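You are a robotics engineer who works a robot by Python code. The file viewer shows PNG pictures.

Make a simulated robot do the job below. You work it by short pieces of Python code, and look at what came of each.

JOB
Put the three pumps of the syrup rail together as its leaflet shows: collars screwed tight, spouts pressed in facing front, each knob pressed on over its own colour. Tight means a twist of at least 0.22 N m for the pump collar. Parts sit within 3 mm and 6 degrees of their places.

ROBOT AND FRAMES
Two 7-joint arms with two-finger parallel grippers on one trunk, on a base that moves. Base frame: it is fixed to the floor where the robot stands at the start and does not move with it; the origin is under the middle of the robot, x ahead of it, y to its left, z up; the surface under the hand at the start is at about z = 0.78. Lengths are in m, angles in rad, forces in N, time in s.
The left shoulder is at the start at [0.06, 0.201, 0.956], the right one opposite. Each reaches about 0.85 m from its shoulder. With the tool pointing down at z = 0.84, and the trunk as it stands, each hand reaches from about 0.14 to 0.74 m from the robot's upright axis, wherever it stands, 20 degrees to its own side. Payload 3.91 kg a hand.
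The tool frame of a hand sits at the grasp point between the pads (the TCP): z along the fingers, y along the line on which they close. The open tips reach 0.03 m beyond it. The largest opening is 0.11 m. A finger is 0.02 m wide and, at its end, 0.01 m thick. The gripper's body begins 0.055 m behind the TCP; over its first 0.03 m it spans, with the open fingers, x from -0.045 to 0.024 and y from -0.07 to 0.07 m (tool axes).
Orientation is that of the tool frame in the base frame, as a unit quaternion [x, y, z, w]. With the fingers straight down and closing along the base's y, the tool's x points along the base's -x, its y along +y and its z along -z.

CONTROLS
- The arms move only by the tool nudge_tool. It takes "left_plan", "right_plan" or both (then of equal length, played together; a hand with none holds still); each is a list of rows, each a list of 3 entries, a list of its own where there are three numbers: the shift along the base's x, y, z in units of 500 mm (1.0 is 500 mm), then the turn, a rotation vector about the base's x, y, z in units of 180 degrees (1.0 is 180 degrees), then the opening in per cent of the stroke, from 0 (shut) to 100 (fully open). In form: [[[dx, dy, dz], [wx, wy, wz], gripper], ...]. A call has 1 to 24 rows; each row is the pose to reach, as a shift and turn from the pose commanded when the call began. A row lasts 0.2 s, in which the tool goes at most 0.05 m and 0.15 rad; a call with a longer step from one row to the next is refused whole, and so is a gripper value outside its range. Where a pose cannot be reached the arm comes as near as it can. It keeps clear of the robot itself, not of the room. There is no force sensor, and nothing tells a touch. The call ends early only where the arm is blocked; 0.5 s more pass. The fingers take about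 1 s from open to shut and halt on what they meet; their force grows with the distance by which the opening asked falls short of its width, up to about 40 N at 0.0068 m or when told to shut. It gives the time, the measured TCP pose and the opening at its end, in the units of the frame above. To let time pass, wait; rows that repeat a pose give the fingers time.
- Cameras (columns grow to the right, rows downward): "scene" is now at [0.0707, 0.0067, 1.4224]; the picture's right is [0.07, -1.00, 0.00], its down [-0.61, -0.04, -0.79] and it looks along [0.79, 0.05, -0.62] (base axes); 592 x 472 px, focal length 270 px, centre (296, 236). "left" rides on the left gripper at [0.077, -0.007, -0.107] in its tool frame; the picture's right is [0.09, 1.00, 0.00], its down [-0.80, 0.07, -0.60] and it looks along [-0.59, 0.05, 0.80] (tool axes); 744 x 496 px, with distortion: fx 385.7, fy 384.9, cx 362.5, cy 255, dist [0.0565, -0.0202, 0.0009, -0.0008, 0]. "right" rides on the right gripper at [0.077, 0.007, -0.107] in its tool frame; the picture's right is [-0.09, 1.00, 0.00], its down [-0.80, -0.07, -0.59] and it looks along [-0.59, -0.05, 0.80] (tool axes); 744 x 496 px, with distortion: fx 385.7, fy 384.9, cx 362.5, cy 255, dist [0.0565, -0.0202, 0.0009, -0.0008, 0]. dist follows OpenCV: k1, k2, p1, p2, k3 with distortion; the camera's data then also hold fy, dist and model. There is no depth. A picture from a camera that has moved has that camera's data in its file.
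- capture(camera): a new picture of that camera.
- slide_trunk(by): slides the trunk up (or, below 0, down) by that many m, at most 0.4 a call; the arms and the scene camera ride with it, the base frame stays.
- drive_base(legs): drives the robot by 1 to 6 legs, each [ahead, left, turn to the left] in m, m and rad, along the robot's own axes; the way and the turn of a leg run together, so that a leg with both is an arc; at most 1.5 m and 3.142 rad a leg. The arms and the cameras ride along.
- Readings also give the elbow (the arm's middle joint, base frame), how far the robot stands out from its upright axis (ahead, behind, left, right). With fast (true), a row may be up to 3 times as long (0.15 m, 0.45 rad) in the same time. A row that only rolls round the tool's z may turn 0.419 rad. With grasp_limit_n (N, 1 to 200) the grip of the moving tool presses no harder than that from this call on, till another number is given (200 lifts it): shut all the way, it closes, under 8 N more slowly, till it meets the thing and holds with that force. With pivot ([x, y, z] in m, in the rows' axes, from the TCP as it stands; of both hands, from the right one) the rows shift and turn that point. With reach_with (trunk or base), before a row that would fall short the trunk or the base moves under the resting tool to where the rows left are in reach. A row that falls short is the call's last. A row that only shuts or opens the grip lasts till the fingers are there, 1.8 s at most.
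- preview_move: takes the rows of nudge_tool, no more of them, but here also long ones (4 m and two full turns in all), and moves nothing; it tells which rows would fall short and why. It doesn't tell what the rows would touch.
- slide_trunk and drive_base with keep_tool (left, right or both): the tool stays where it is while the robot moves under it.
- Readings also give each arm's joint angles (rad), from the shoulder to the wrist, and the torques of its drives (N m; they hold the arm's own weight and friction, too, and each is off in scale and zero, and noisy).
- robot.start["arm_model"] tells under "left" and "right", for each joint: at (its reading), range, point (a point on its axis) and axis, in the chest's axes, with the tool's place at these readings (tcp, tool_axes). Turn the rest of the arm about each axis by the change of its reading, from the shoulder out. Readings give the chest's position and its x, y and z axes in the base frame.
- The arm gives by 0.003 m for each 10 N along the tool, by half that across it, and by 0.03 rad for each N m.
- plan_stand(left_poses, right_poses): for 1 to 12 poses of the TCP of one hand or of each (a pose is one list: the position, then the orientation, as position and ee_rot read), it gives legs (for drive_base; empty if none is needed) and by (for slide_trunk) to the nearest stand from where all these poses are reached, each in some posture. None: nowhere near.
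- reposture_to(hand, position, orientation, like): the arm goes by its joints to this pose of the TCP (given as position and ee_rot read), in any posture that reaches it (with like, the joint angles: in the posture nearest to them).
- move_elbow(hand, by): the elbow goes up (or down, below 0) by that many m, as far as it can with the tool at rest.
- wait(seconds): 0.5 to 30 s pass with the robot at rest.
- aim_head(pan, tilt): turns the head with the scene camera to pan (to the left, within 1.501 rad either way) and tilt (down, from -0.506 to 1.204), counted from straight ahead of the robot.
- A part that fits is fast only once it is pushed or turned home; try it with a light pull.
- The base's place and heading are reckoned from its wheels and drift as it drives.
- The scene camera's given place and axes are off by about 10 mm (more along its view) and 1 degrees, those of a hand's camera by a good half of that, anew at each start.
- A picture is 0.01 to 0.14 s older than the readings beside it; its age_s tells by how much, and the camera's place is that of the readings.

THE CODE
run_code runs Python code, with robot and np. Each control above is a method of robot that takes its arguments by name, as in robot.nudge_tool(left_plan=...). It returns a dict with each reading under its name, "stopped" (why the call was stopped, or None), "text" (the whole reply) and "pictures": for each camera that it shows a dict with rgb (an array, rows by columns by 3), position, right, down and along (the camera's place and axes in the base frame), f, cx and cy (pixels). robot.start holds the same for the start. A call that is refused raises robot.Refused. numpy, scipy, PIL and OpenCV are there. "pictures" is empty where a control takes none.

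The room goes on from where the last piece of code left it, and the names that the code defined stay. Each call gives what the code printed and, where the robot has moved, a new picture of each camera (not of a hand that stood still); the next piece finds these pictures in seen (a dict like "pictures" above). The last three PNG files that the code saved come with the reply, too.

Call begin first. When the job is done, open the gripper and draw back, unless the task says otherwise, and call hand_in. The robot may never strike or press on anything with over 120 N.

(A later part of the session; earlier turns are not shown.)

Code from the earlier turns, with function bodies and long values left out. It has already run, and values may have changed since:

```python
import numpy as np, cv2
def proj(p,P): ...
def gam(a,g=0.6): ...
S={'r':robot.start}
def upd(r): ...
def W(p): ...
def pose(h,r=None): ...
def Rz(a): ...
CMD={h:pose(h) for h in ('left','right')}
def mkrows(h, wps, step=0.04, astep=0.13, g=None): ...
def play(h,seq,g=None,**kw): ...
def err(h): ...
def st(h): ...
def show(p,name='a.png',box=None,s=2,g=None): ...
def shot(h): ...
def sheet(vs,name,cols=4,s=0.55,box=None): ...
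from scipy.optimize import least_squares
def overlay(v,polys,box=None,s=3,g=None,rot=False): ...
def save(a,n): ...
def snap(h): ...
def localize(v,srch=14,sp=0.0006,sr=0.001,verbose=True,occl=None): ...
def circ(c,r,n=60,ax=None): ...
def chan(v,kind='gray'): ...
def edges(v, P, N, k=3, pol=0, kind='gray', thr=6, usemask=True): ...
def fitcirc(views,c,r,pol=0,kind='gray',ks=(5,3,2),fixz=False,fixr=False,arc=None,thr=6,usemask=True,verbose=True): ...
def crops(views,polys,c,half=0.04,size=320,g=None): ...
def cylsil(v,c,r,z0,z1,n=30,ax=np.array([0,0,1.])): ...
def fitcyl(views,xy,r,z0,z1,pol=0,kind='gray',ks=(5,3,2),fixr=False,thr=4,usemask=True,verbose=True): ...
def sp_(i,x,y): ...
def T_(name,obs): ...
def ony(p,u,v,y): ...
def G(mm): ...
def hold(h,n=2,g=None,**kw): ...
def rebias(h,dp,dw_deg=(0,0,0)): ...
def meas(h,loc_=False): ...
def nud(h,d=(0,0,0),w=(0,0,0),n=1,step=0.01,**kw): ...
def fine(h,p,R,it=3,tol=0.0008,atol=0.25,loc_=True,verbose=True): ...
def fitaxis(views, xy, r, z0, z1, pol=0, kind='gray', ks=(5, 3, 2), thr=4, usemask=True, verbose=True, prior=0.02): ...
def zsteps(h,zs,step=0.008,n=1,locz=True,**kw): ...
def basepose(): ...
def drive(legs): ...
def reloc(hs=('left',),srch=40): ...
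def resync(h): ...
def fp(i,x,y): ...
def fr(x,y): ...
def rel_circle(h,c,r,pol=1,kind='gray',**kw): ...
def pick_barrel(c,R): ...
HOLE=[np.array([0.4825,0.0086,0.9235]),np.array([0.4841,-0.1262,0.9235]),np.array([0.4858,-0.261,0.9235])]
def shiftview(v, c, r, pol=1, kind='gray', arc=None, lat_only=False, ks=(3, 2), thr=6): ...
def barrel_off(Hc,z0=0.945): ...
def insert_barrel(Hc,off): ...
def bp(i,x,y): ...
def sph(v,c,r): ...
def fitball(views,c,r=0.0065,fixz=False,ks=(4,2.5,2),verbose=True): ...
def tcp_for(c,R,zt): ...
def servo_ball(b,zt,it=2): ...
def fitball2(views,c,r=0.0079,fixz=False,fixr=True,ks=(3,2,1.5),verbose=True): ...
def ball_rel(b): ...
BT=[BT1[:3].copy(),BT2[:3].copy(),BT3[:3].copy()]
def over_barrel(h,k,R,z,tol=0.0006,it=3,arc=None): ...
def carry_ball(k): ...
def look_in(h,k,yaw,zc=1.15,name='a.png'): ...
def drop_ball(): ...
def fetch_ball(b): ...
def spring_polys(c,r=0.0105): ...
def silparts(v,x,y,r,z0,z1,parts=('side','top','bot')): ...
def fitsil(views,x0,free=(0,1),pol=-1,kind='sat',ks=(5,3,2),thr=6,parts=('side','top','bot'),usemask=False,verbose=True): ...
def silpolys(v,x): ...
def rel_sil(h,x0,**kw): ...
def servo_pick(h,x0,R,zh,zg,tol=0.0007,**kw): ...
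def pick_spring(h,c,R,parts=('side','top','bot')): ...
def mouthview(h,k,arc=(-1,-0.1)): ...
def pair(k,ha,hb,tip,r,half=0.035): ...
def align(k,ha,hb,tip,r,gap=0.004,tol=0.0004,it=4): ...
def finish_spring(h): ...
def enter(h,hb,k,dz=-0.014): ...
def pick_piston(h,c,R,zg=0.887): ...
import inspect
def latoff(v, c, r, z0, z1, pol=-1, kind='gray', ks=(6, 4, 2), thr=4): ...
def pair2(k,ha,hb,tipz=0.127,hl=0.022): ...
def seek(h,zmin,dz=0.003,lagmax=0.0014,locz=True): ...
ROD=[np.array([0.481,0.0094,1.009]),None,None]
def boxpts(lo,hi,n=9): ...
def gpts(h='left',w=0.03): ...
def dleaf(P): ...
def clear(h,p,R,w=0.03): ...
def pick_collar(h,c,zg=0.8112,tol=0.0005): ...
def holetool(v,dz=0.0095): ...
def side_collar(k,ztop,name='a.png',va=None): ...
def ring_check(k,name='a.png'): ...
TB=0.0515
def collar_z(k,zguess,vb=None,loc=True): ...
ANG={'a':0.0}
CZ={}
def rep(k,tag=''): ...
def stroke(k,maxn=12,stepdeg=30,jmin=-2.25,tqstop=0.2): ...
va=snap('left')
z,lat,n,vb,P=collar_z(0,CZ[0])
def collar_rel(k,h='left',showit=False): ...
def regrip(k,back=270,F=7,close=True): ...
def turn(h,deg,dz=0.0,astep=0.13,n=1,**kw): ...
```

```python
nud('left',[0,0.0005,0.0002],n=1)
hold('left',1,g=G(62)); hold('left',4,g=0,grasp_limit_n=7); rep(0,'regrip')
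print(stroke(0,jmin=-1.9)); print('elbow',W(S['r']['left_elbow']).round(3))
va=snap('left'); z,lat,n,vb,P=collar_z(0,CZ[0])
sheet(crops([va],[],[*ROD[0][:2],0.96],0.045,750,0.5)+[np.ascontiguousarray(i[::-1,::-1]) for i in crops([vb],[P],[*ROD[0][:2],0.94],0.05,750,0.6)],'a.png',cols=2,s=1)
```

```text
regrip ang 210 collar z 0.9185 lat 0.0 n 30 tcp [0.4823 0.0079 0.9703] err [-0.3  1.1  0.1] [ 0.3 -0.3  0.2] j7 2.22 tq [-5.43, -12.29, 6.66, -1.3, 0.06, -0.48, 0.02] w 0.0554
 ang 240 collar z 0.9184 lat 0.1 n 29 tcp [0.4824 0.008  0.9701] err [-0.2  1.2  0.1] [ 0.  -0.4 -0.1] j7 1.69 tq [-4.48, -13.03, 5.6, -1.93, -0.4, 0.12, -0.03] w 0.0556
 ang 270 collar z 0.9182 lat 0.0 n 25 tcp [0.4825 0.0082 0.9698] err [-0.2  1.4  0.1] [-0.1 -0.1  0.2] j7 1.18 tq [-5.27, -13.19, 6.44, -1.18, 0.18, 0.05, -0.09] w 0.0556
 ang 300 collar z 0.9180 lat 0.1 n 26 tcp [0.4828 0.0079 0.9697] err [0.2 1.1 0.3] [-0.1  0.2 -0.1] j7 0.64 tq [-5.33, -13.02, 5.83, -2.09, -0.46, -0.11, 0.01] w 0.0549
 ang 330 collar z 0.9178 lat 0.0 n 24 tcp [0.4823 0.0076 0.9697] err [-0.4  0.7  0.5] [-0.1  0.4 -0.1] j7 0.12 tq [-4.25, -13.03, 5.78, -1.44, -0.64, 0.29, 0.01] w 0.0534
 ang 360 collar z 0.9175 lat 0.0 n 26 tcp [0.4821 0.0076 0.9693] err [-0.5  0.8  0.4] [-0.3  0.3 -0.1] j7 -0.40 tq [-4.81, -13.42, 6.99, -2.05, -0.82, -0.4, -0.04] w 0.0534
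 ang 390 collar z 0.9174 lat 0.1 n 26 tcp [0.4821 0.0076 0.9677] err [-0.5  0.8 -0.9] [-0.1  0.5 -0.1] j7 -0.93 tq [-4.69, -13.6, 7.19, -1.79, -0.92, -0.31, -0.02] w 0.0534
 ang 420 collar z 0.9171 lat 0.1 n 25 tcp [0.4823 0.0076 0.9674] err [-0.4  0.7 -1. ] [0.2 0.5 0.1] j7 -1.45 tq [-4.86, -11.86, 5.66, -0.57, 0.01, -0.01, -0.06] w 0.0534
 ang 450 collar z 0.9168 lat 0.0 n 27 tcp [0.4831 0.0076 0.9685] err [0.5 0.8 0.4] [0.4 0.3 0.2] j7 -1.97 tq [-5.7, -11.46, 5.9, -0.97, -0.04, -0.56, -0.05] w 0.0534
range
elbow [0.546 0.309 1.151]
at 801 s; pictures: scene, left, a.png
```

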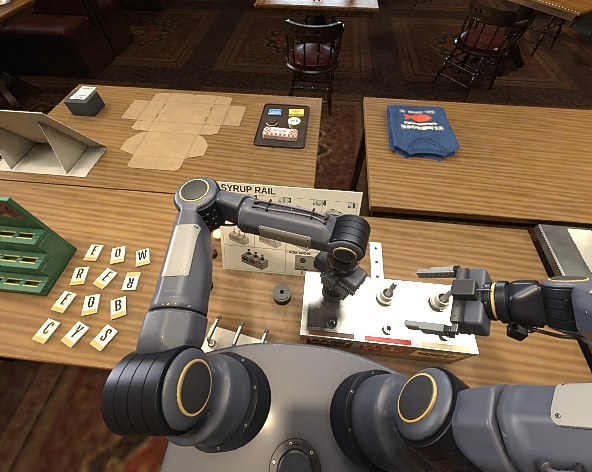

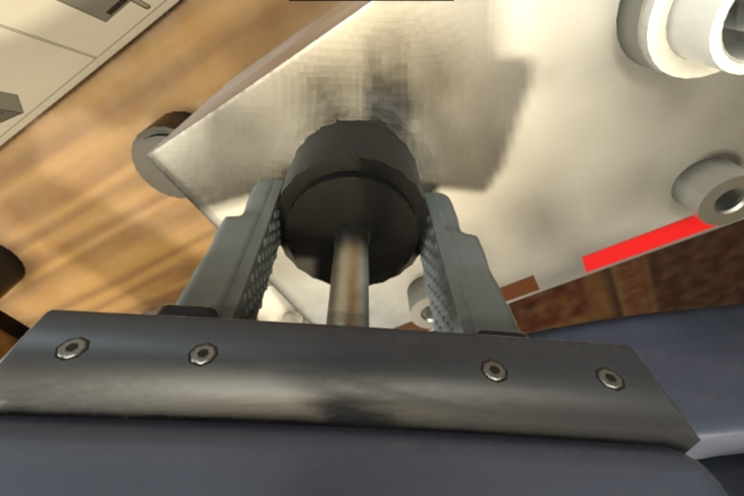

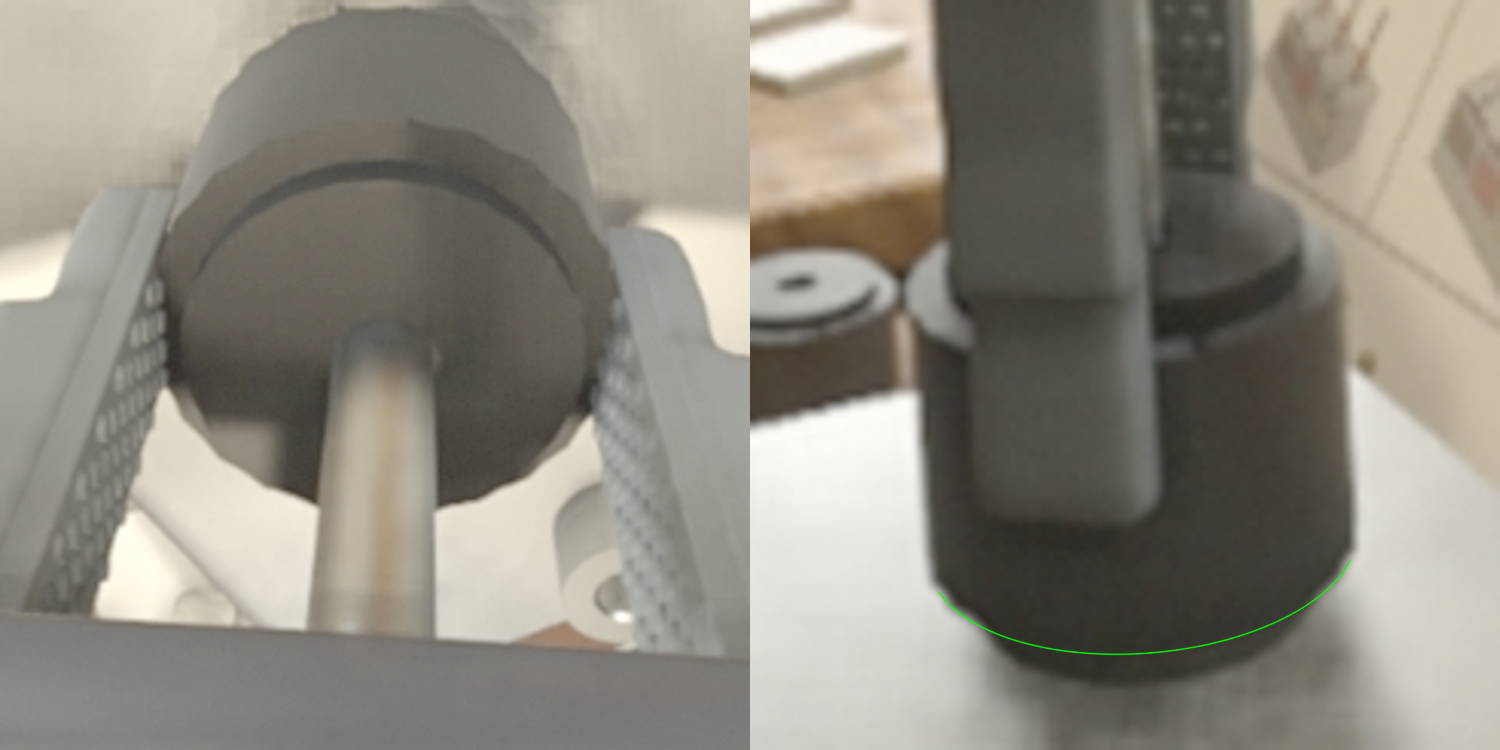

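```python
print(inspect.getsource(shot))
def tq7(h='left',n=6):
    a=[]
    for i in range(n):
        r=robot.capture(camera=h); a.append(r[h+'_joint torques'][6])
    return np.array(a)
print(tq7())
regrip(0,back=270)
print(stroke(0,jmin=-1.9)); print('elbow',W(S['r']['left_elbow']).round(3))
va=snap('left'); z,lat,n,vb,P=collar_z(0,CZ[0])
sheet(crops([va],[],[*ROD[0][:2],0.96],0.045,750,0.5)+[np.ascontiguousarray(i[::-1,::-1]) for i in crops([vb],[P],[*ROD[0][:2],0.94],0.05,750,0.6)],'a.png',cols=2,s=1)
```

```text
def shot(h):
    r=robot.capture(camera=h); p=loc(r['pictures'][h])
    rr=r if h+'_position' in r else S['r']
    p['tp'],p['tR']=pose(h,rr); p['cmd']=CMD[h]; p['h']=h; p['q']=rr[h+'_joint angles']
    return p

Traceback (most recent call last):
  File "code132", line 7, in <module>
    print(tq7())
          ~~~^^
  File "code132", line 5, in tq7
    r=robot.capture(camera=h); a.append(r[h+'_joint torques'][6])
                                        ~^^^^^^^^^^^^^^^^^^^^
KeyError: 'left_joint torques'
at 801 s; pictures: none, as the robot has not moved
```

```python
def tq7(h='left',n=5):
    a=[]
    for i in range(n):
        r=upd(robot.wait(seconds=0.5)); a.append(r[h+'_joint torques'][6])
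    return np.array(a)
print(tq7())
regrip(0,back=270)
print(stroke(0,jmin=-1.9)); print('elbow',W(S['r']['left_elbow']).round(3))
va=snap('left'); z,lat,n,vb,P=collar_z(0,CZ[0])
sheet(crops([va],[],[*ROD[0][:2],0.96],0.045,750,0.5)+[np.ascontiguousarray(i[::-1,::-1]) for i in crops([vb],[P],[*ROD[0][:2],0.94],0.05,750,0.6)],'a.png',cols=2,s=1)
```

```text
[0.06 0.02 0.04 0.03 0.05]
   collar rel mm [-0.2  0.1 -0.3]
regrip ang 450 collar z 0.9168 lat 0.0 n 26 tcp [0.4827 0.0065 0.9672] err [ 0.  -0.3 -0.9] [ 0.4 -0.1  0.1] j7 2.74 tq [-5.25, -12.62, 6.43, -1.11, 0.09, -0.03, -0.03] w 0.0533
 ang 480 collar z 0.9166 lat 0.1 n 27 tcp [0.4825 0.0066 0.967 ] err [-0.1 -0.2 -0.8] [ 0.4 -0.2  0.1] j7 2.21 tq [-4.4, -12.29, 5.59, -2.1, -0.59, -0.02, 0.04] w 0.0533
 ang 510 collar z 0.9163 lat 0.1 n 29 tcp [0.4833 0.0079 0.9682] err [0.7 1.  0.6] [0.3 0.  0.3] j7 1.70 tq [-4.8, -13.1, 6.35, -2.58, -0.68, -0.27, -0.05] w 0.0533
 ang 540 collar z 0.9127 lat -3.1 n 42 tcp [0.4834 0.008  0.9679] err [0.8 1.2 0.6] [ 0.1 -0.   0.1] j7 1.17 tq [-4.31, -12.58, 4.77, -1.92, -0.56, -0.05, -0.01] w 0.0533
 ang 570 collar z 0.9129 lat 2.4 n 43 tcp [0.4829 0.0078 0.9662] err [ 0.3  1.  -0.8] [0.1 0.2 0. ] j7 0.65 tq [-4.65, -13.24, 6.43, -2.44, -0.79, -0.27, -0.08] w 0.0533
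 ang 600 collar z 0.9130 lat 2.3 n 43 tcp [0.4829 0.0079 0.9659] err [ 0.2  1.1 -0.9] [-0.3  0.3  0.4] j7 0.13 tq [-5.07, -12.68, 5.54, -0.84, -0.24, 0.13, -0.08] w 0.0533
 ang 630 collar z 0.9133 lat -2.6 n 43 tcp [0.4824 0.0074 0.9667] err [-0.2  0.6  0.2] [-0.2  0.3  0.1] j7 -0.40 tq [-4.37, -13.79, 6.29, -1.57, -0.31, 0.12, -0.05] w 0.0533
 ang 660 collar z 0.9137 lat -1.4 n 52 tcp [0.4824 0.0074 0.9665] err [-0.2  0.6  0.3] [-0.   0.3  0.1] j7 -0.92 tq [-4.52, -12.25, 6.11, -0.83, -0.05, 0.03, 0.03] w 0.0533
 ang 690 collar z 0.9135 lat 1.3 n 52 tcp [0.4825 0.0073 0.9663] err [-0.2  0.5  0.3] [0.2 0.3 0.3] j7 -1.44 tq [-5.88, -12.8, 6.84, -0.83, -0.13, -0.5, -0.08] w 0.0533
 ang 720 collar z 0.9138 lat -0.8 n 60 tcp [0.4817 0.0083 0.965 ] err [-1.   1.5 -0.7] [0.2 0.3 0.2] j7 -1.97 tq [-4.91, -12.39, 5.7, -0.46, 0.02, -0.28, -0.07] w 0.0533
range
elbow [0.549 0.311 1.157]
at 825 s; pictures: scene, b.png, a.png
```

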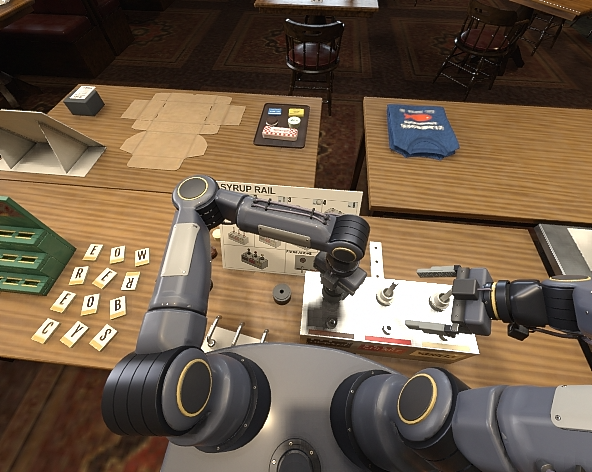

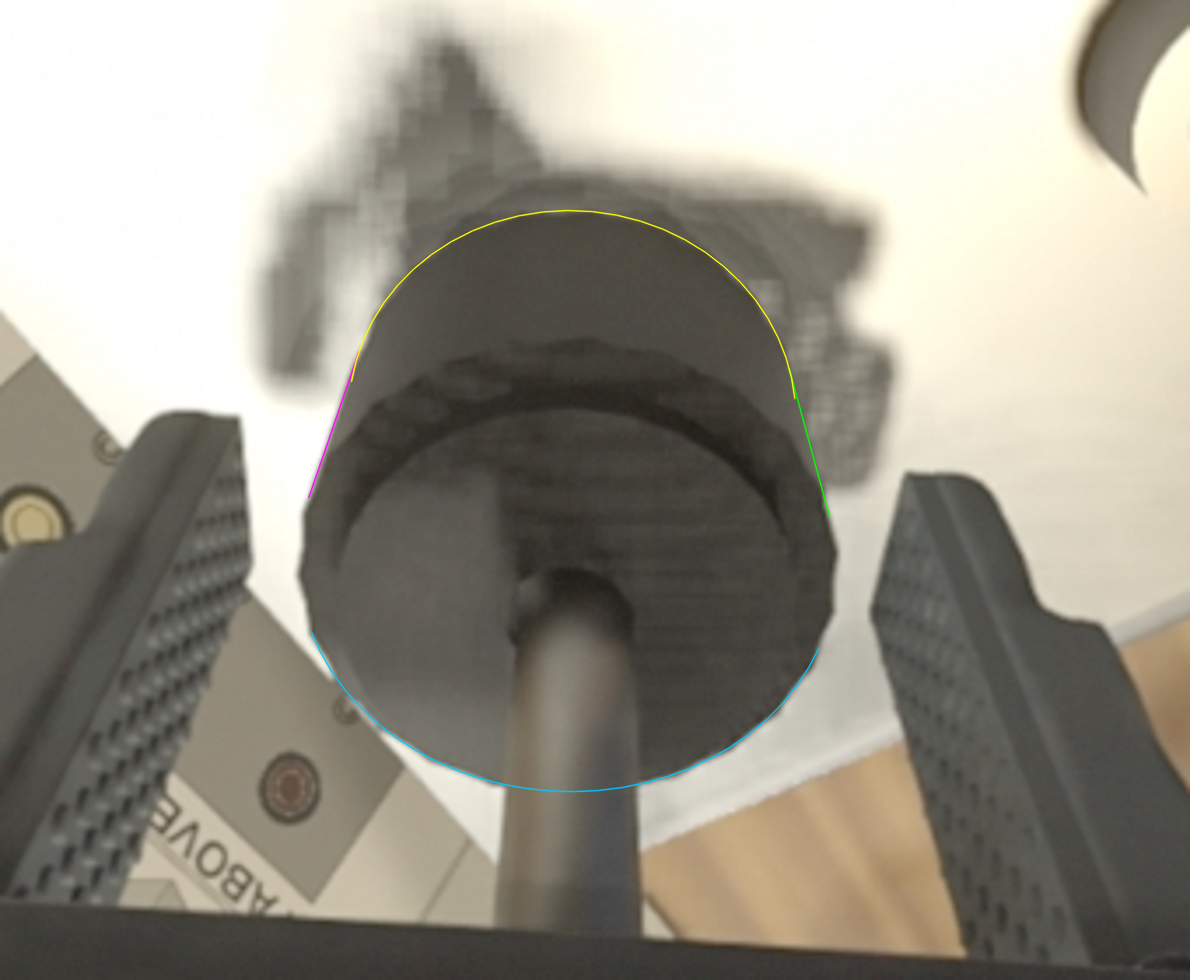

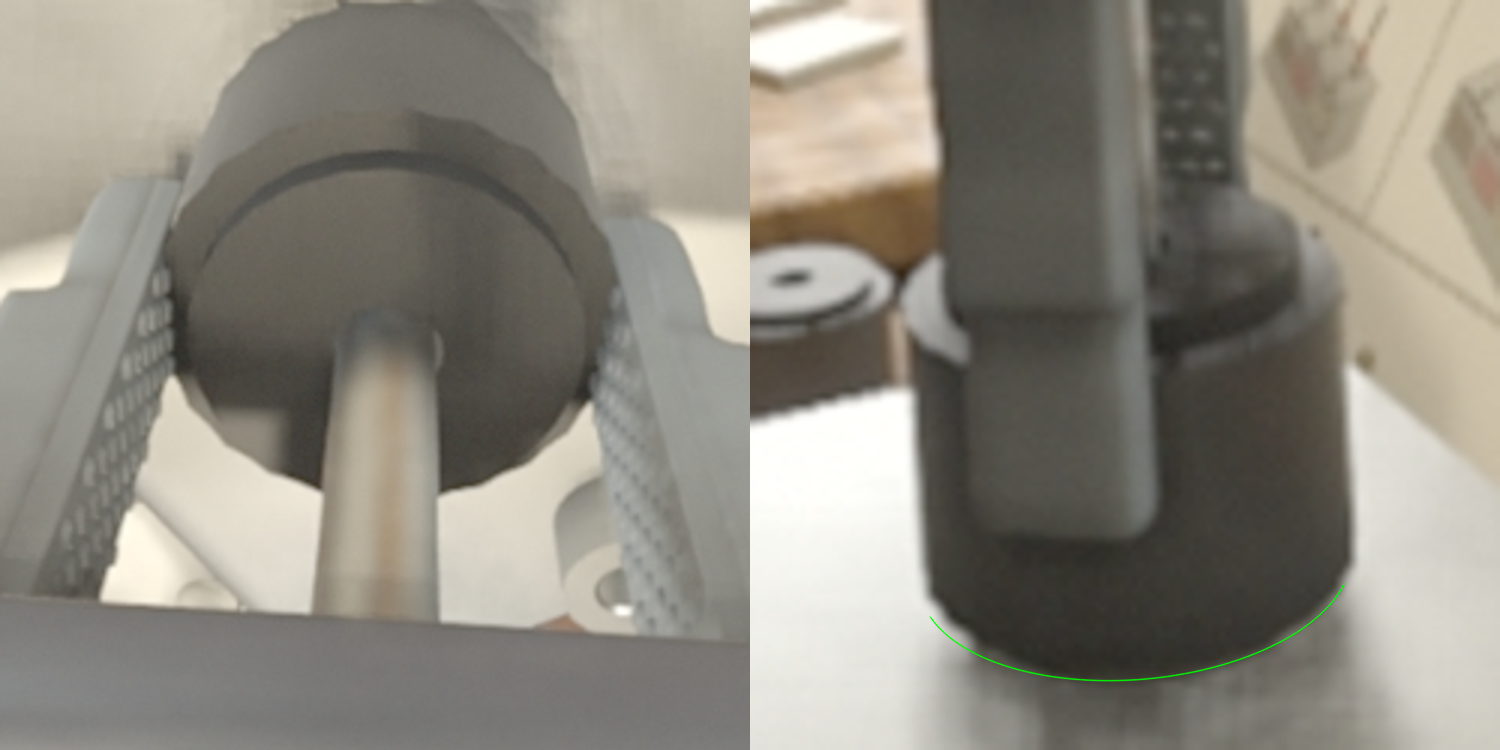

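```python
def collar_z(k,zguess,vb=None,loc=True):
    vb=vb or snap('right')
    if loc: vb=localize(vb,verbose=False)
    d=np.array(HOLE[k][:2])-vb['position'][:2]; a0=np.arctan2(d[1],d[0])+np.pi
    x=np.array([zguess]); E=[]
    Ns=[np.stack([np.cos(a),np.sin(a),0*a],1) for a in (a0+np.linspace(-1.15,-0.7,20),a0+np.linspace(0.7,1.15,20))]
    P=lambda y,N: np.array([*HOLE[k][:2],y[0]])+0.0285*N
    for kk in (2.5,2):
        E=[(N,*edges(vb,P(x,N),N,kk,1,'gray',3,False)) for N in Ns]
        x=least_squares(lambda y:np.concatenate([((proj(vb,P(y,N)[i])[0]-px)*n).sum(1) for N,i,px,n in E]),x,loss='cauchy',f_scale=0.4,x_scale=0.001).x
    return x[0],0.0,sum(len(e[1]) for e in E),vb,np.concatenate([P(x,N) for N in Ns])
CZ[0]=0.9146; rep(0)
regrip(0,back=225)
def stroke(k,maxn=20,stepdeg=30,jmin=-1.9,tqstop=0.15):
    w0=S['r']['left_grip_width']
    for i in range(maxn):
        if S['r']['left_joint angles'][6]<jmin: return 'range'
        turn('left',-stepdeg,-0.003*stepdeg/360); ANG['a']+=stepdeg; vb,P=rep(k)
        if abs(S['r']['left_joint torques'][6])>tqstop: return 'torque'
        if S['r']['left_grip_width']>w0+0.0006: return 'width'
        w0=min(w0,S['r']['left_grip_width'])
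    return 'count'
print(stroke(0,stepdeg=15))
va=snap('left'); z,lat,n,vb,P=collar_z(0,CZ[0])
sheet(crops([va],[],[*ROD[0][:2],0.96],0.045,750,0.5)+[np.ascontiguousarray(i[::-1,::-1]) for i in crops([vb],[P],[*ROD[0][:2],0.94],0.05,750,0.6)],'a.png',cols=2,s=1)
```

```text
ang 720 collar z 0.9149 lat 0.0 n 40 tcp [0.4817 0.0083 0.965 ] err [-1.   1.5 -0.7] [0.2 0.3 0.2] j7 -1.97 tq [-4.91, -12.39, 5.7, -0.46, 0.02, -0.28, -0.07] w 0.0533
   collar rel mm [-1.2 -0.1  0.5]
   collar rel mm [ 0.  -0.2  0.4]
regrip ang 720 collar z 0.9149 lat 0.0 n 40 tcp [0.483  0.0075 0.9662] err [1.2 0.8 0.1] [ 0.  -0.4  0. ] j7 1.96 tq [-4.87, -11.96, 5.35, -0.76, 0.22, 0.01, 0.03] w 0.0532
 ang 735 collar z 0.9147 lat 0.0 n 40 tcp [0.483  0.0074 0.9661] err [1.2 0.7 0.2] [-0.1 -0.4  0.4] j7 1.70 tq [-5.25, -11.73, 5.35, 0.19, 0.6, -0.08, -0.05] w 0.0532
 ang 750 collar z 0.9146 lat 0.0 n 40 tcp [0.483  0.0074 0.9659] err [1.2 0.7 0.1] [-0.1 -0.4  0.3] j7 1.44 tq [-5.82, -12.02, 6.03, -1.31, -0.02, -0.66, -0.06] w 0.0532
 ang 765 collar z 0.9144 lat 0.0 n 40 tcp [0.483  0.0074 0.9658] err [1.2 0.7 0.1] [-0.2 -0.3  0.3] j7 1.18 tq [-4.67, -12.24, 5.91, -0.57, 0.11, -0.18, -0.08] w 0.0532
 ang 780 collar z 0.9144 lat 0.0 n 40 tcp [0.4829 0.0074 0.9657] err [1.1 0.6 0.1] [-0.1 -0.3  0.1] j7 0.92 tq [-5.38, -11.79, 5.67, 0.22, 0.58, 0.01, -0.03] w 0.0532
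 ang 795 collar z 0.9142 lat 0.0 n 40 tcp [0.4829 0.0074 0.9656] err [1.1 0.6 0.2] [-0.2 -0.1 -0. ] j7 0.65 tq [-5.74, -11.85, 5.2, 0.07, 0.58, -0.06, -0.07] w 0.0532
 ang 810 collar z 0.9141 lat 0.0 n 40 tcp [0.4829 0.0074 0.9654] err [1.1 0.6 0.1] [-0.4 -0.2  0.1] j7 0.39 tq [-4.76, -12.08, 4.78, -0.61, 0.26, 0.0, -0.08] w 0.0532
 ang 825 collar z 0.9140 lat 0.0 n 40 tcp [0.4821 0.0064 0.9652] err [ 0.3 -0.3  0. ] [-0.4 -0.   0.3] j7 0.13 tq [-4.77, -11.53, 5.3, -0.71, 0.3, 0.13, -0.11] w 0.0532
 ang 840 collar z 0.9139 lat 0.0 n 40 tcp [0.482  0.0065 0.9651] err [ 0.2 -0.2  0. ] [-0.3  0.1  0.2] j7 -0.13 tq [-4.64, -11.63, 5.5, -0.75, 0.38, -0.02, -0.08] w 0.0532
 ang 855 collar z 0.9137 lat 0.0 n 40 tcp [0.482  0.0065 0.9649] err [ 0.2 -0.2 -0. ] [-0.3  0.3 -0.1] j7 -0.40 tq [-5.04, -10.89, 4.52, -0.57, 0.12, 0.12, 0.04] w 0.0532
 ang 870 collar z 0.9135 lat 0.0 n 40 tcp [0.482  0.0065 0.9648] err [ 0.2 -0.2 -0. ] [-0.3  0.3  0.2] j7 -0.66 tq [-5.19, -11.95, 5.1, -0.67, 0.17, 0.08, 0.02] w 0.0532
 ang 885 collar z 0.9135 lat 0.0 n 40 tcp [0.482  0.0066 0.9647] err [ 0.2 -0.2  0. ] [-0.2  0.4  0.1] j7 -0.92 tq [-4.67, -12.05, 5.38, -0.15, 0.01, -0.09, -0.06] w 0.0532
 ang 900 collar z 0.9134 lat 0.0 n 40 tcp [0.4836 0.0081 0.9642] err [ 1.8  1.3 -0.4] [-0.1  0.4 -0.1] j7 -1.18 tq [-5.37, -12.24, 5.15, -0.94, 0.29, 0.25, -0.06] w 0.0532
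 ang 915 collar z 0.9132 lat 0.0 n 40 tcp [0.4836 0.0081 0.9641] err [ 1.8  1.3 -0.3] [-0.   0.4  0.3] j7 -1.44 tq [-5.44, -11.54, 5.36, 0.29, 0.73, -0.11, -0.03] w 0.0532
 ang 930 collar z 0.9130 lat 0.0 n 40 tcp [0.4835 0.0082 0.964 ] err [ 1.7  1.4 -0.3] [0.1 0.4 0.4] j7 -1.70 tq [-5.66, -11.55, 5.57, -0.77, 0.13, -0.61, -0.07] w 0.0532
 ang 945 collar z 0.9127 lat 0.0 n 40 tcp [0.4836 0.0081 0.9638] err [ 1.8  1.3 -0.4] [ 0.3  0.2 -0. ] j7 -1.97 tq [-5.6, -11.95, 6.27, -0.74, 0.03, -0.73, -0.06] w 0.0532
range
at 847 s; pictures: scene, b.png, a.png
```

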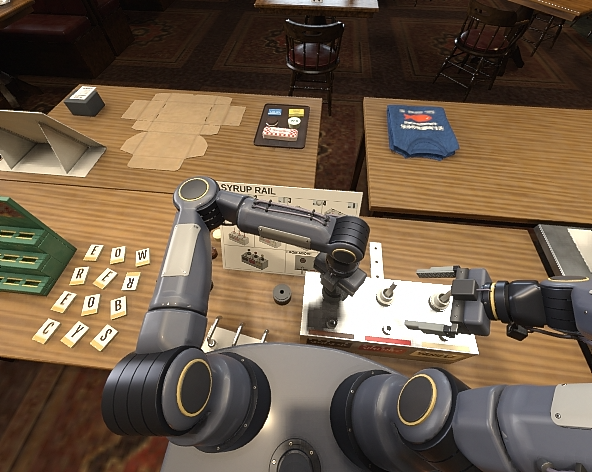

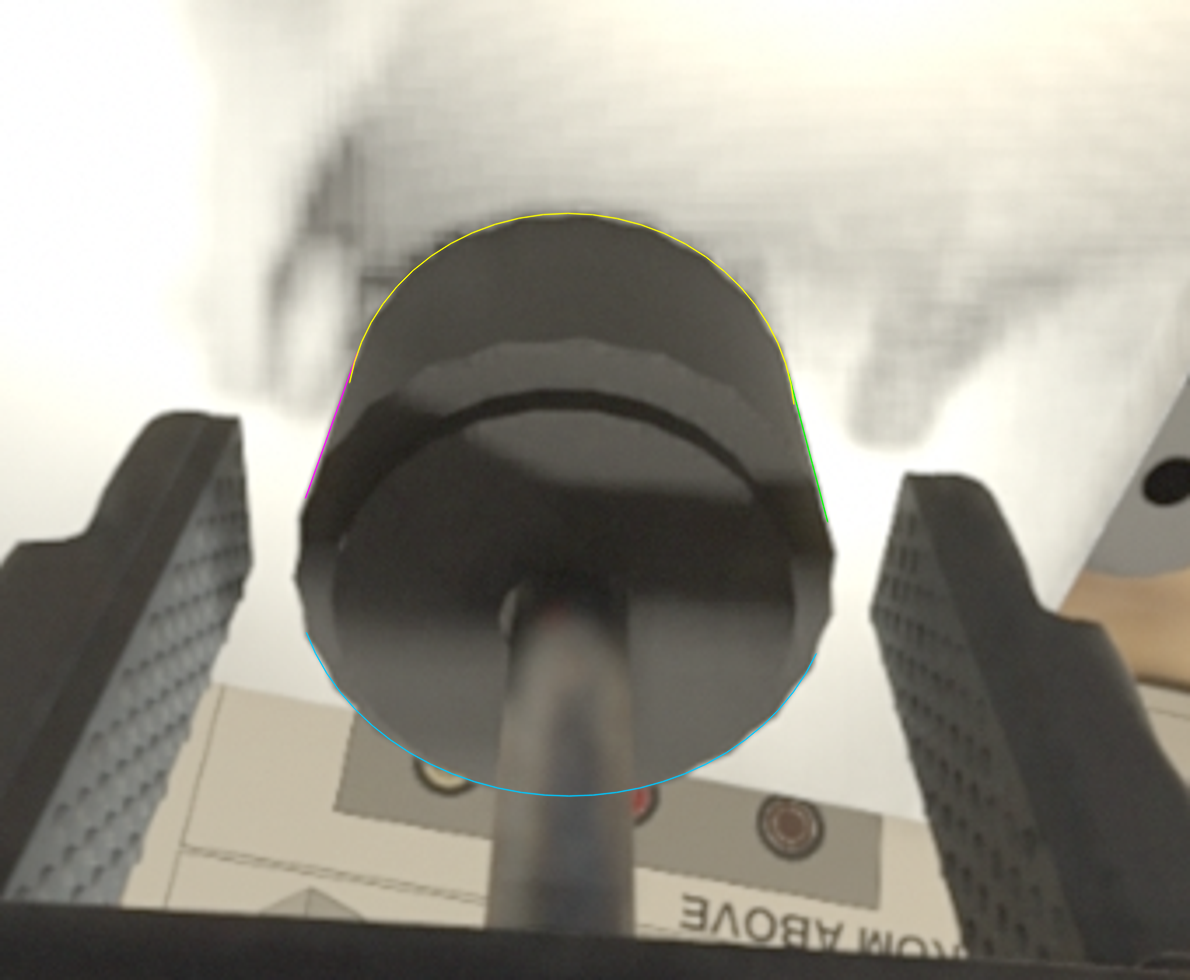

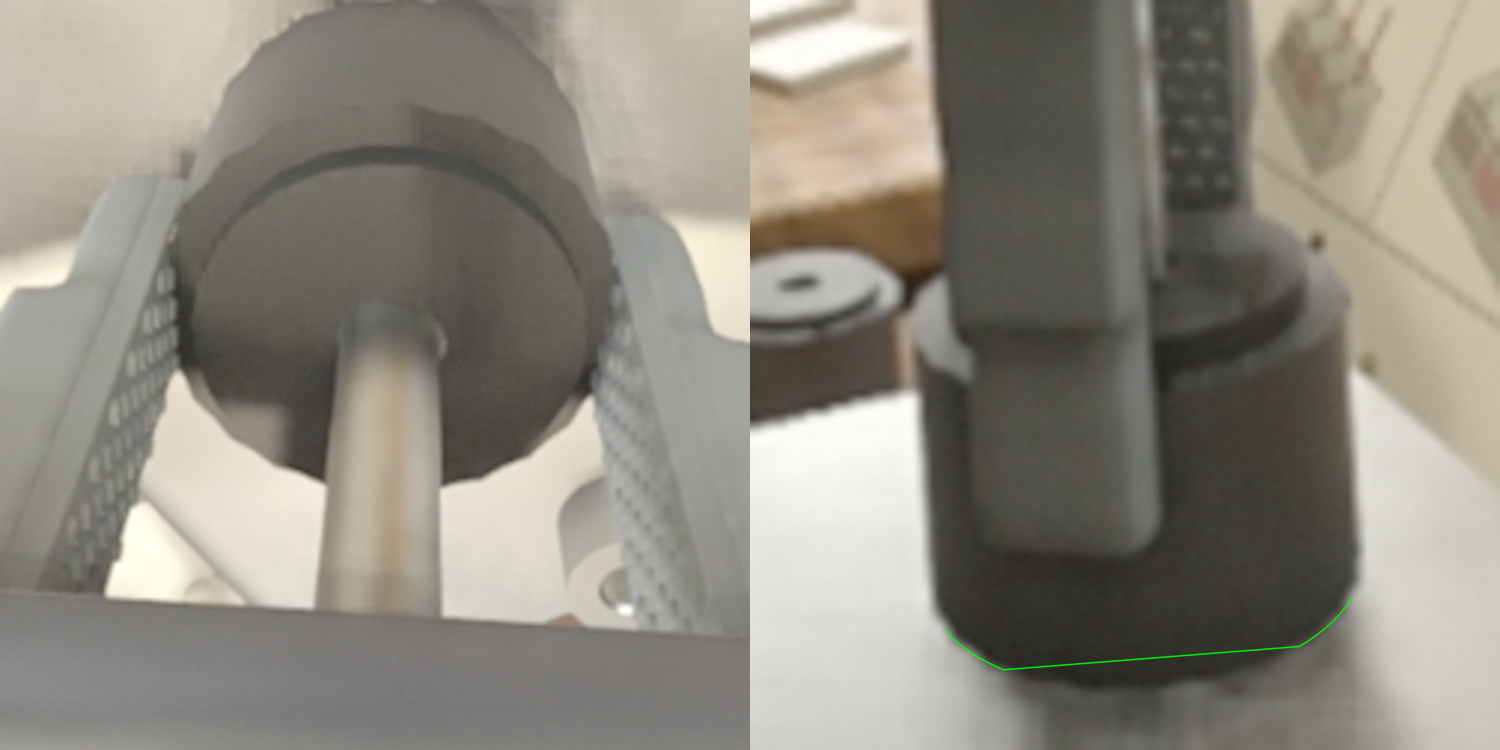

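```python
regrip(0,back=225)
print(stroke(0,stepdeg=10,maxn=22))
va=snap('left'); z,lat,n,vb,P=collar_z(0,CZ[0])
sheet(crops([va],[],[*ROD[0][:2],0.96],0.045,750,0.5)+[np.ascontiguousarray(i[::-1,::-1]) for i in crops([vb],[],[*ROD[0][:2],0.94],0.05,750,0.6)],'a.png',cols=2,s=1)
```

```text
collar rel mm [-0.1 -0.2  0.6]
regrip ang 945 collar z 0.9125 lat 0.0 n 40 tcp [0.4816 0.007  0.9642] err [-0.2  0.2  0. ] [ 0.1 -0.3  0.3] j7 1.96 tq [-4.86, -11.95, 5.49, -0.42, 0.12, -0.03, 0.02] w 0.0531
 ang 955 collar z 0.9126 lat 0.0 n 40 tcp [0.4816 0.0071 0.9641] err [-0.2  0.3 -0. ] [ 0.2 -0.2 -0. ] j7 1.78 tq [-5.03, -12.21, 5.35, -0.74, 0.21, 0.01, -0.07] w 0.0531
 ang 965 collar z 0.9125 lat 0.0 n 40 tcp [0.4816 0.0072 0.9641] err [-0.3  0.4  0.1] [ 0.  -0.4  0.1] j7 1.61 tq [-5.84, -11.16, 5.92, -1.27, -0.04, -0.6, -0.09] w 0.0531
 ang 975 collar z 0.9125 lat 0.0 n 40 tcp [0.4816 0.0072 0.964 ] err [-0.3  0.4  0.1] [ 0.1 -0.2  0. ] j7 1.44 tq [-5.8, -11.88, 6.0, -1.08, -0.04, -0.63, -0.07] w 0.0531
 ang 985 collar z 0.9124 lat 0.0 n 40 tcp [0.4816 0.0073 0.9639] err [-0.2  0.6  0. ] [-0.1 -0.2  0.2] j7 1.26 tq [-5.61, -12.1, 6.1, -1.33, -0.13, -0.63, -0.05] w 0.0531
 ang 995 collar z 0.9122 lat 0.0 n 40 tcp [0.4816 0.0073 0.9638] err [-0.2  0.6  0. ] [ 0.1 -0.2 -0. ] j7 1.09 tq [-5.24, -12.39, 6.44, -0.96, -0.16, -0.59, -0.05] w 0.0531
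 ang 1005 collar z 0.9122 lat 0.0 n 40 tcp [0.4817 0.0073 0.9637] err [-0.1  0.6  0. ] [ 0.2 -0.  -0.1] j7 0.91 tq [-5.29, -12.36, 6.49, -1.14, -0.15, -0.64, -0.03] w 0.0531
 ang 1015 collar z 0.9120 lat 0.0 n 40 tcp [0.4817 0.0073 0.9635] err [-0.1  0.6 -0.1] [-0.  -0.2  0.2] j7 0.74 tq [-5.88, -11.69, 6.25, -0.31, 0.24, -0.76, -0.11] w 0.0531
 ang 1025 collar z 0.9120 lat 0.0 n 40 tcp [0.4829 0.0071 0.9627] err [ 1.   0.4 -0.8] [-0.2 -0.2  0. ] j7 0.57 tq [-6.31, -12.07, 7.17, -0.31, 0.41, -0.68, -0.08] w 0.0531
 ang 1035 collar z 0.9120 lat 0.0 n 40 tcp [0.4829 0.0071 0.9627] err [ 1.   0.4 -0.7] [ 0.  -0.3  0.4] j7 0.40 tq [-6.27, -11.83, 7.02, -0.34, 0.45, -0.74, -0.1] w 0.0531
 ang 1045 collar z 0.9118 lat 0.0 n 40 tcp [0.483  0.0072 0.9626] err [ 1.1  0.4 -0.8] [-0.  -0.3  0.4] j7 0.22 tq [-5.09, -11.68, 5.67, -0.76, 0.35, -0.17, -0.09] w 0.0531
 ang 1055 collar z 0.9118 lat 0.0 n 40 tcp [0.4823 0.0079 0.9617] err [ 0.5  1.2 -1.6] [-0.  -0.1 -0.2] j7 0.04 tq [-5.82, -11.99, 6.3, -0.79, 0.13, -0.49, 0.05] w 0.0531
 ang 1065 collar z 0.9118 lat 0.0 n 40 tcp [0.4823 0.0079 0.9616] err [ 0.5  1.2 -1.6] [-0.1 -0.   0.2] j7 -0.13 tq [-5.33, -12.64, 6.13, -0.6, 0.14, -0.13, -0.05] w 0.0531
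 ang 1075 collar z 0.9117 lat 0.0 n 40 tcp [0.4823 0.008  0.9616] err [ 0.5  1.3 -1.5] [-0.2  0.1  0.1] j7 -0.30 tq [-5.76, -12.17, 6.4, 0.02, 0.8, 0.0, -0.09] w 0.0531
 ang 1085 collar z 0.9114 lat 0.0 n 40 tcp [0.4823 0.008  0.9615] err [ 0.5  1.3 -1.5] [-0.1  0.2  0.2] j7 -0.48 tq [-5.25, -13.04, 6.71, -0.26, 0.29, 0.17, -0.04] w 0.0531
 ang 1095 collar z 0.9115 lat 0.0 n 40 tcp [0.4823 0.008  0.9615] err [ 0.5  1.3 -1.4] [-0.   0.2  0.6] j7 -0.65 tq [-5.53, -12.88, 6.31, -0.33, 0.21, 0.0, -0.31] w 0.0531
torque
at 867 s; pictures: scene, left, b.png, a.png
```

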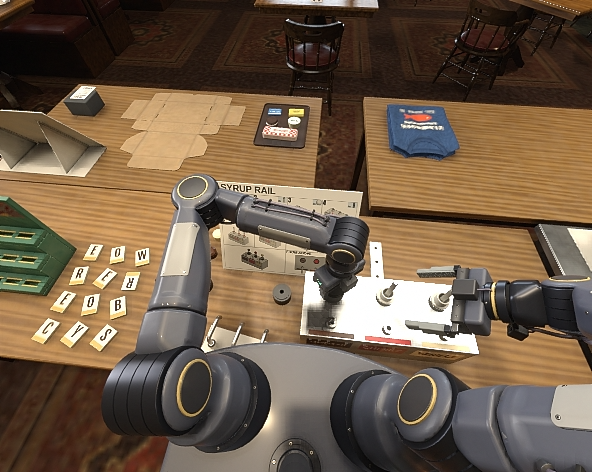

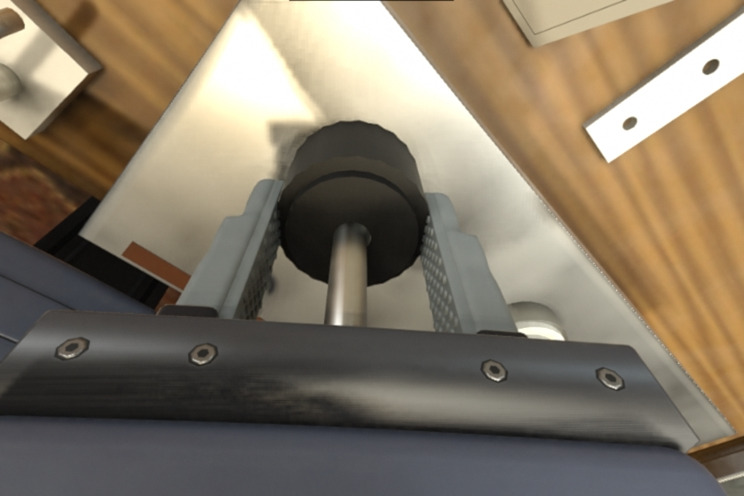

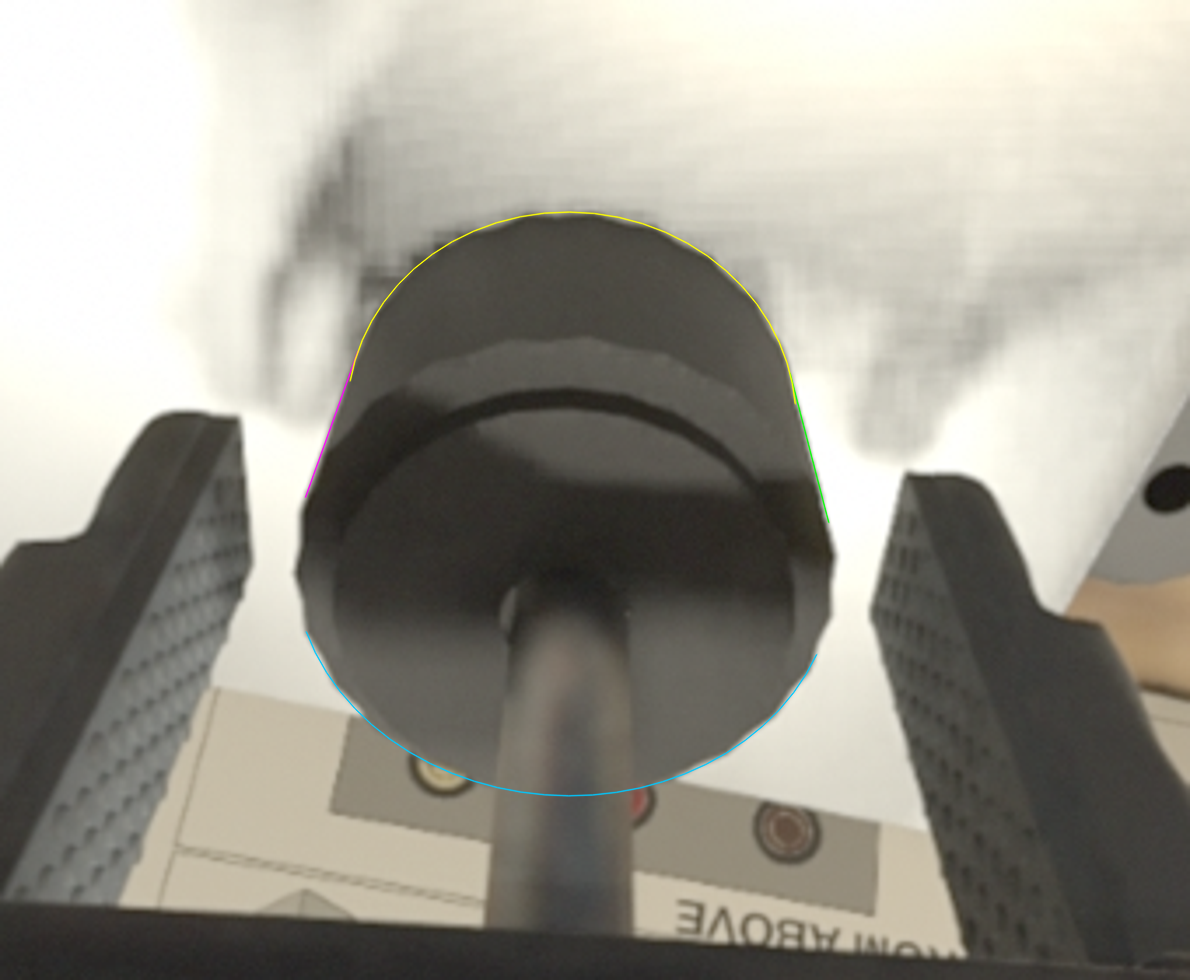

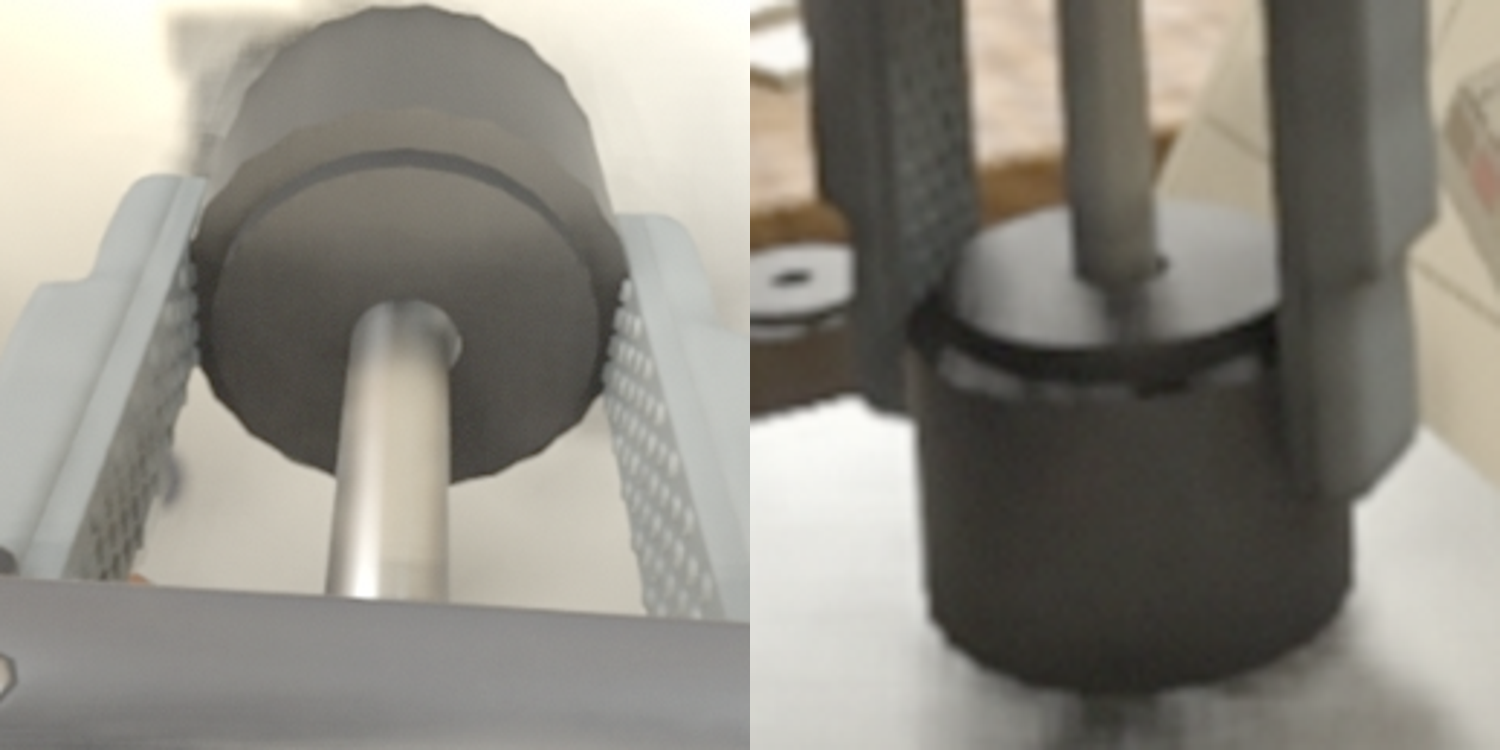

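```python
print('rest',tq7(n=3))
VS=[snap('left')]
for i in range(6):
    turn('left',-1.5,0,astep=0.01,n=1); ANG['a']+=1.5; rep(0); t=S['r']['left_joint torques'][6]; VS.append(snap('left'))
    if abs(t)>0.43: break
print('rest',tq7(n=3))
sheet([gam(v['rgb'],0.5) for v in (VS[0],VS[-1])],'a.png',cols=2,s=3.5,box=(250,100,460,300))
```

```text
rest [-0.2  -0.18 -0.15]
 ang 1096 collar z 0.9115 lat 0.0 n 40 tcp [0.4824 0.008  0.9615] err [ 0.6  1.3 -1.4] [0.  0.3 0.8] j7 -0.67 tq [-5.16, -12.77, 6.33, -0.51, 0.13, 0.1, -0.29] w 0.0531
 ang 1098 collar z 0.9115 lat 0.0 n 40 tcp [0.4824 0.008  0.9615] err [ 0.6  1.3 -1.4] [0.  0.1 0.7] j7 -0.70 tq [-5.59, -12.68, 6.45, -0.27, 0.15, 0.04, -0.34] w 0.0531
 ang 1100 collar z 0.9115 lat 0.0 n 40 tcp [0.4823 0.008  0.9615] err [ 0.5  1.3 -1.4] [ 0.1 -0.   0.8] j7 -0.72 tq [-5.76, -12.13, 6.35, 0.45, 0.6, -0.06, -0.38] w 0.0531
 ang 1101 collar z 0.9115 lat 0.0 n 40 tcp [0.4822 0.0082 0.9616] err [ 0.4  1.4 -1.3] [-0.1 -0.1  0.9] j7 -0.74 tq [-5.94, -11.52, 6.51, 0.5, 0.8, -0.08, -0.36] w 0.0536
 ang 1102 collar z 0.9115 lat 0.0 n 40 tcp [0.4823 0.008  0.9616] err [ 0.5  1.3 -1.3] [-0.   0.2  1.1] j7 -0.77 tq [-6.29, -11.91, 6.99, -0.01, 0.59, -0.45, -0.37] w 0.0536
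 ang 1104 collar z 0.9115 lat 0.0 n 40 tcp [0.4823 0.008  0.9617] err [ 0.5  1.3 -1.2] [0.1 0.1 1.1] j7 -0.80 tq [-5.25, -12.47, 6.75, -0.47, 0.17, 0.01, -0.4] w 0.0536
rest [-0.34 -0.34 -0.3 ]
at 875 s; pictures: scene, left, a.png
```

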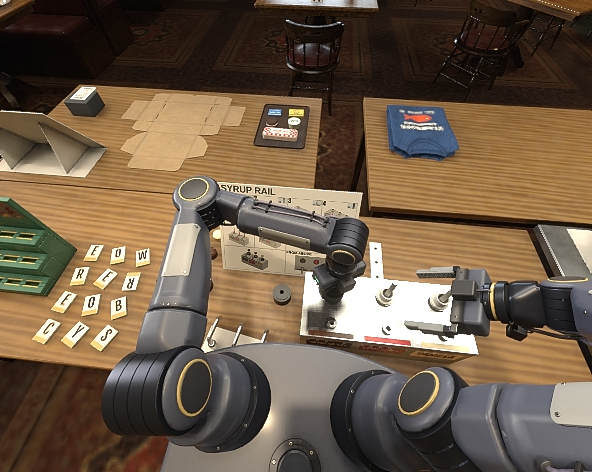

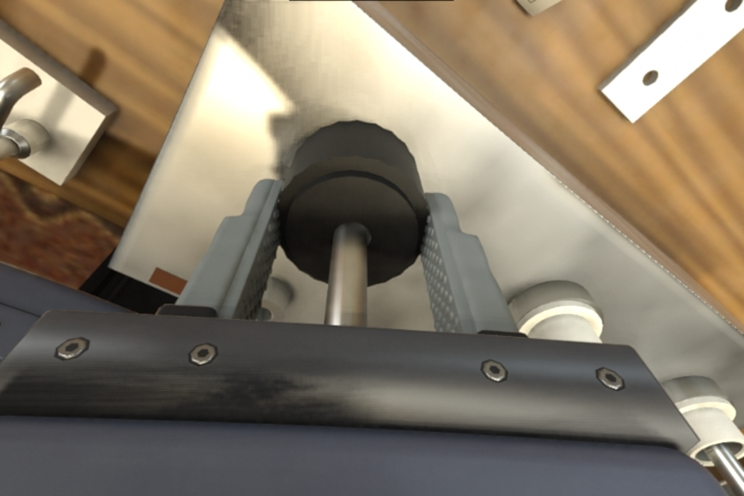

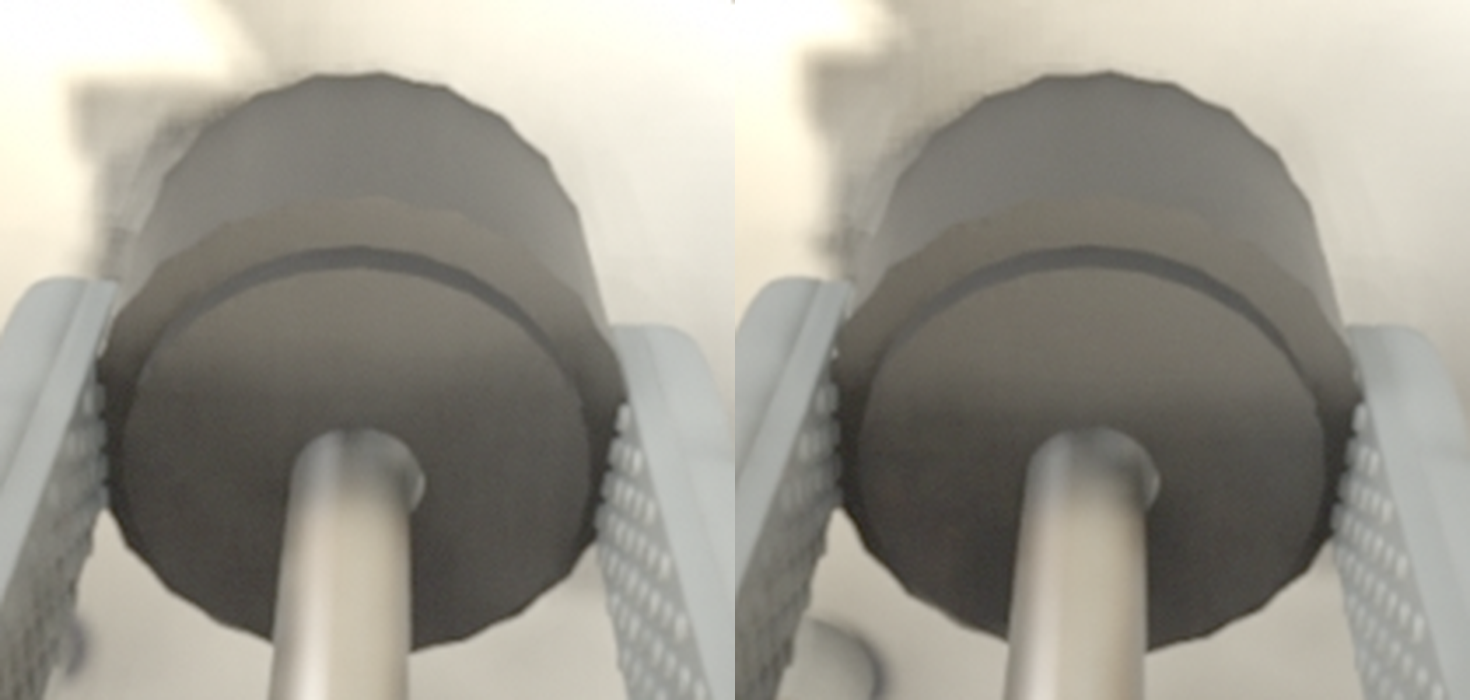

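```python
vb2=localize(snap('right'))
for k in (0,1):
    try:
        s,c,r,n=latoff(vb2,ROD[k][:2],0.0059,0.96,0.998,1,'gray',ks=(9,5,2)); print(k,'rod lateral shift mm',((c-ROD[k][:2])@s*1000).round(2),s.round(2),round(r*2000,1),n)
    except Exception as e: print(k,e)
polys=[circ(BT[1],0.016),circ(BT[1],0.0122),circ([*HOLE[0][:2],0.9115],0.0285),circ([0.4012,0.0076,0.927],0.005),circ([0.4022,-0.1272,0.927],0.005),circ(ROD[1],0.006)]
save(overlay(vb2,polys,(180,0,580,260),3.5,0.8,rot=True),'a.png')
sc=robot.capture(camera='scene')['pictures']['scene']; show(sc,'b.png',box=(260,230,500,380),s=5)
```

```text
loc n 78 d mm [ 0.13 -0.59  0.7 ] deg [ 0.05  0.01 -0.02] res 0.09
0 rod lateral shift mm -0.9 [-0.95  0.32] 11.5 [30, 27]
1 rod lateral shift mm 0.49 [-0.84  0.55] 10.8 [29, 29]
at 875 s; pictures: a.png, b.png
```

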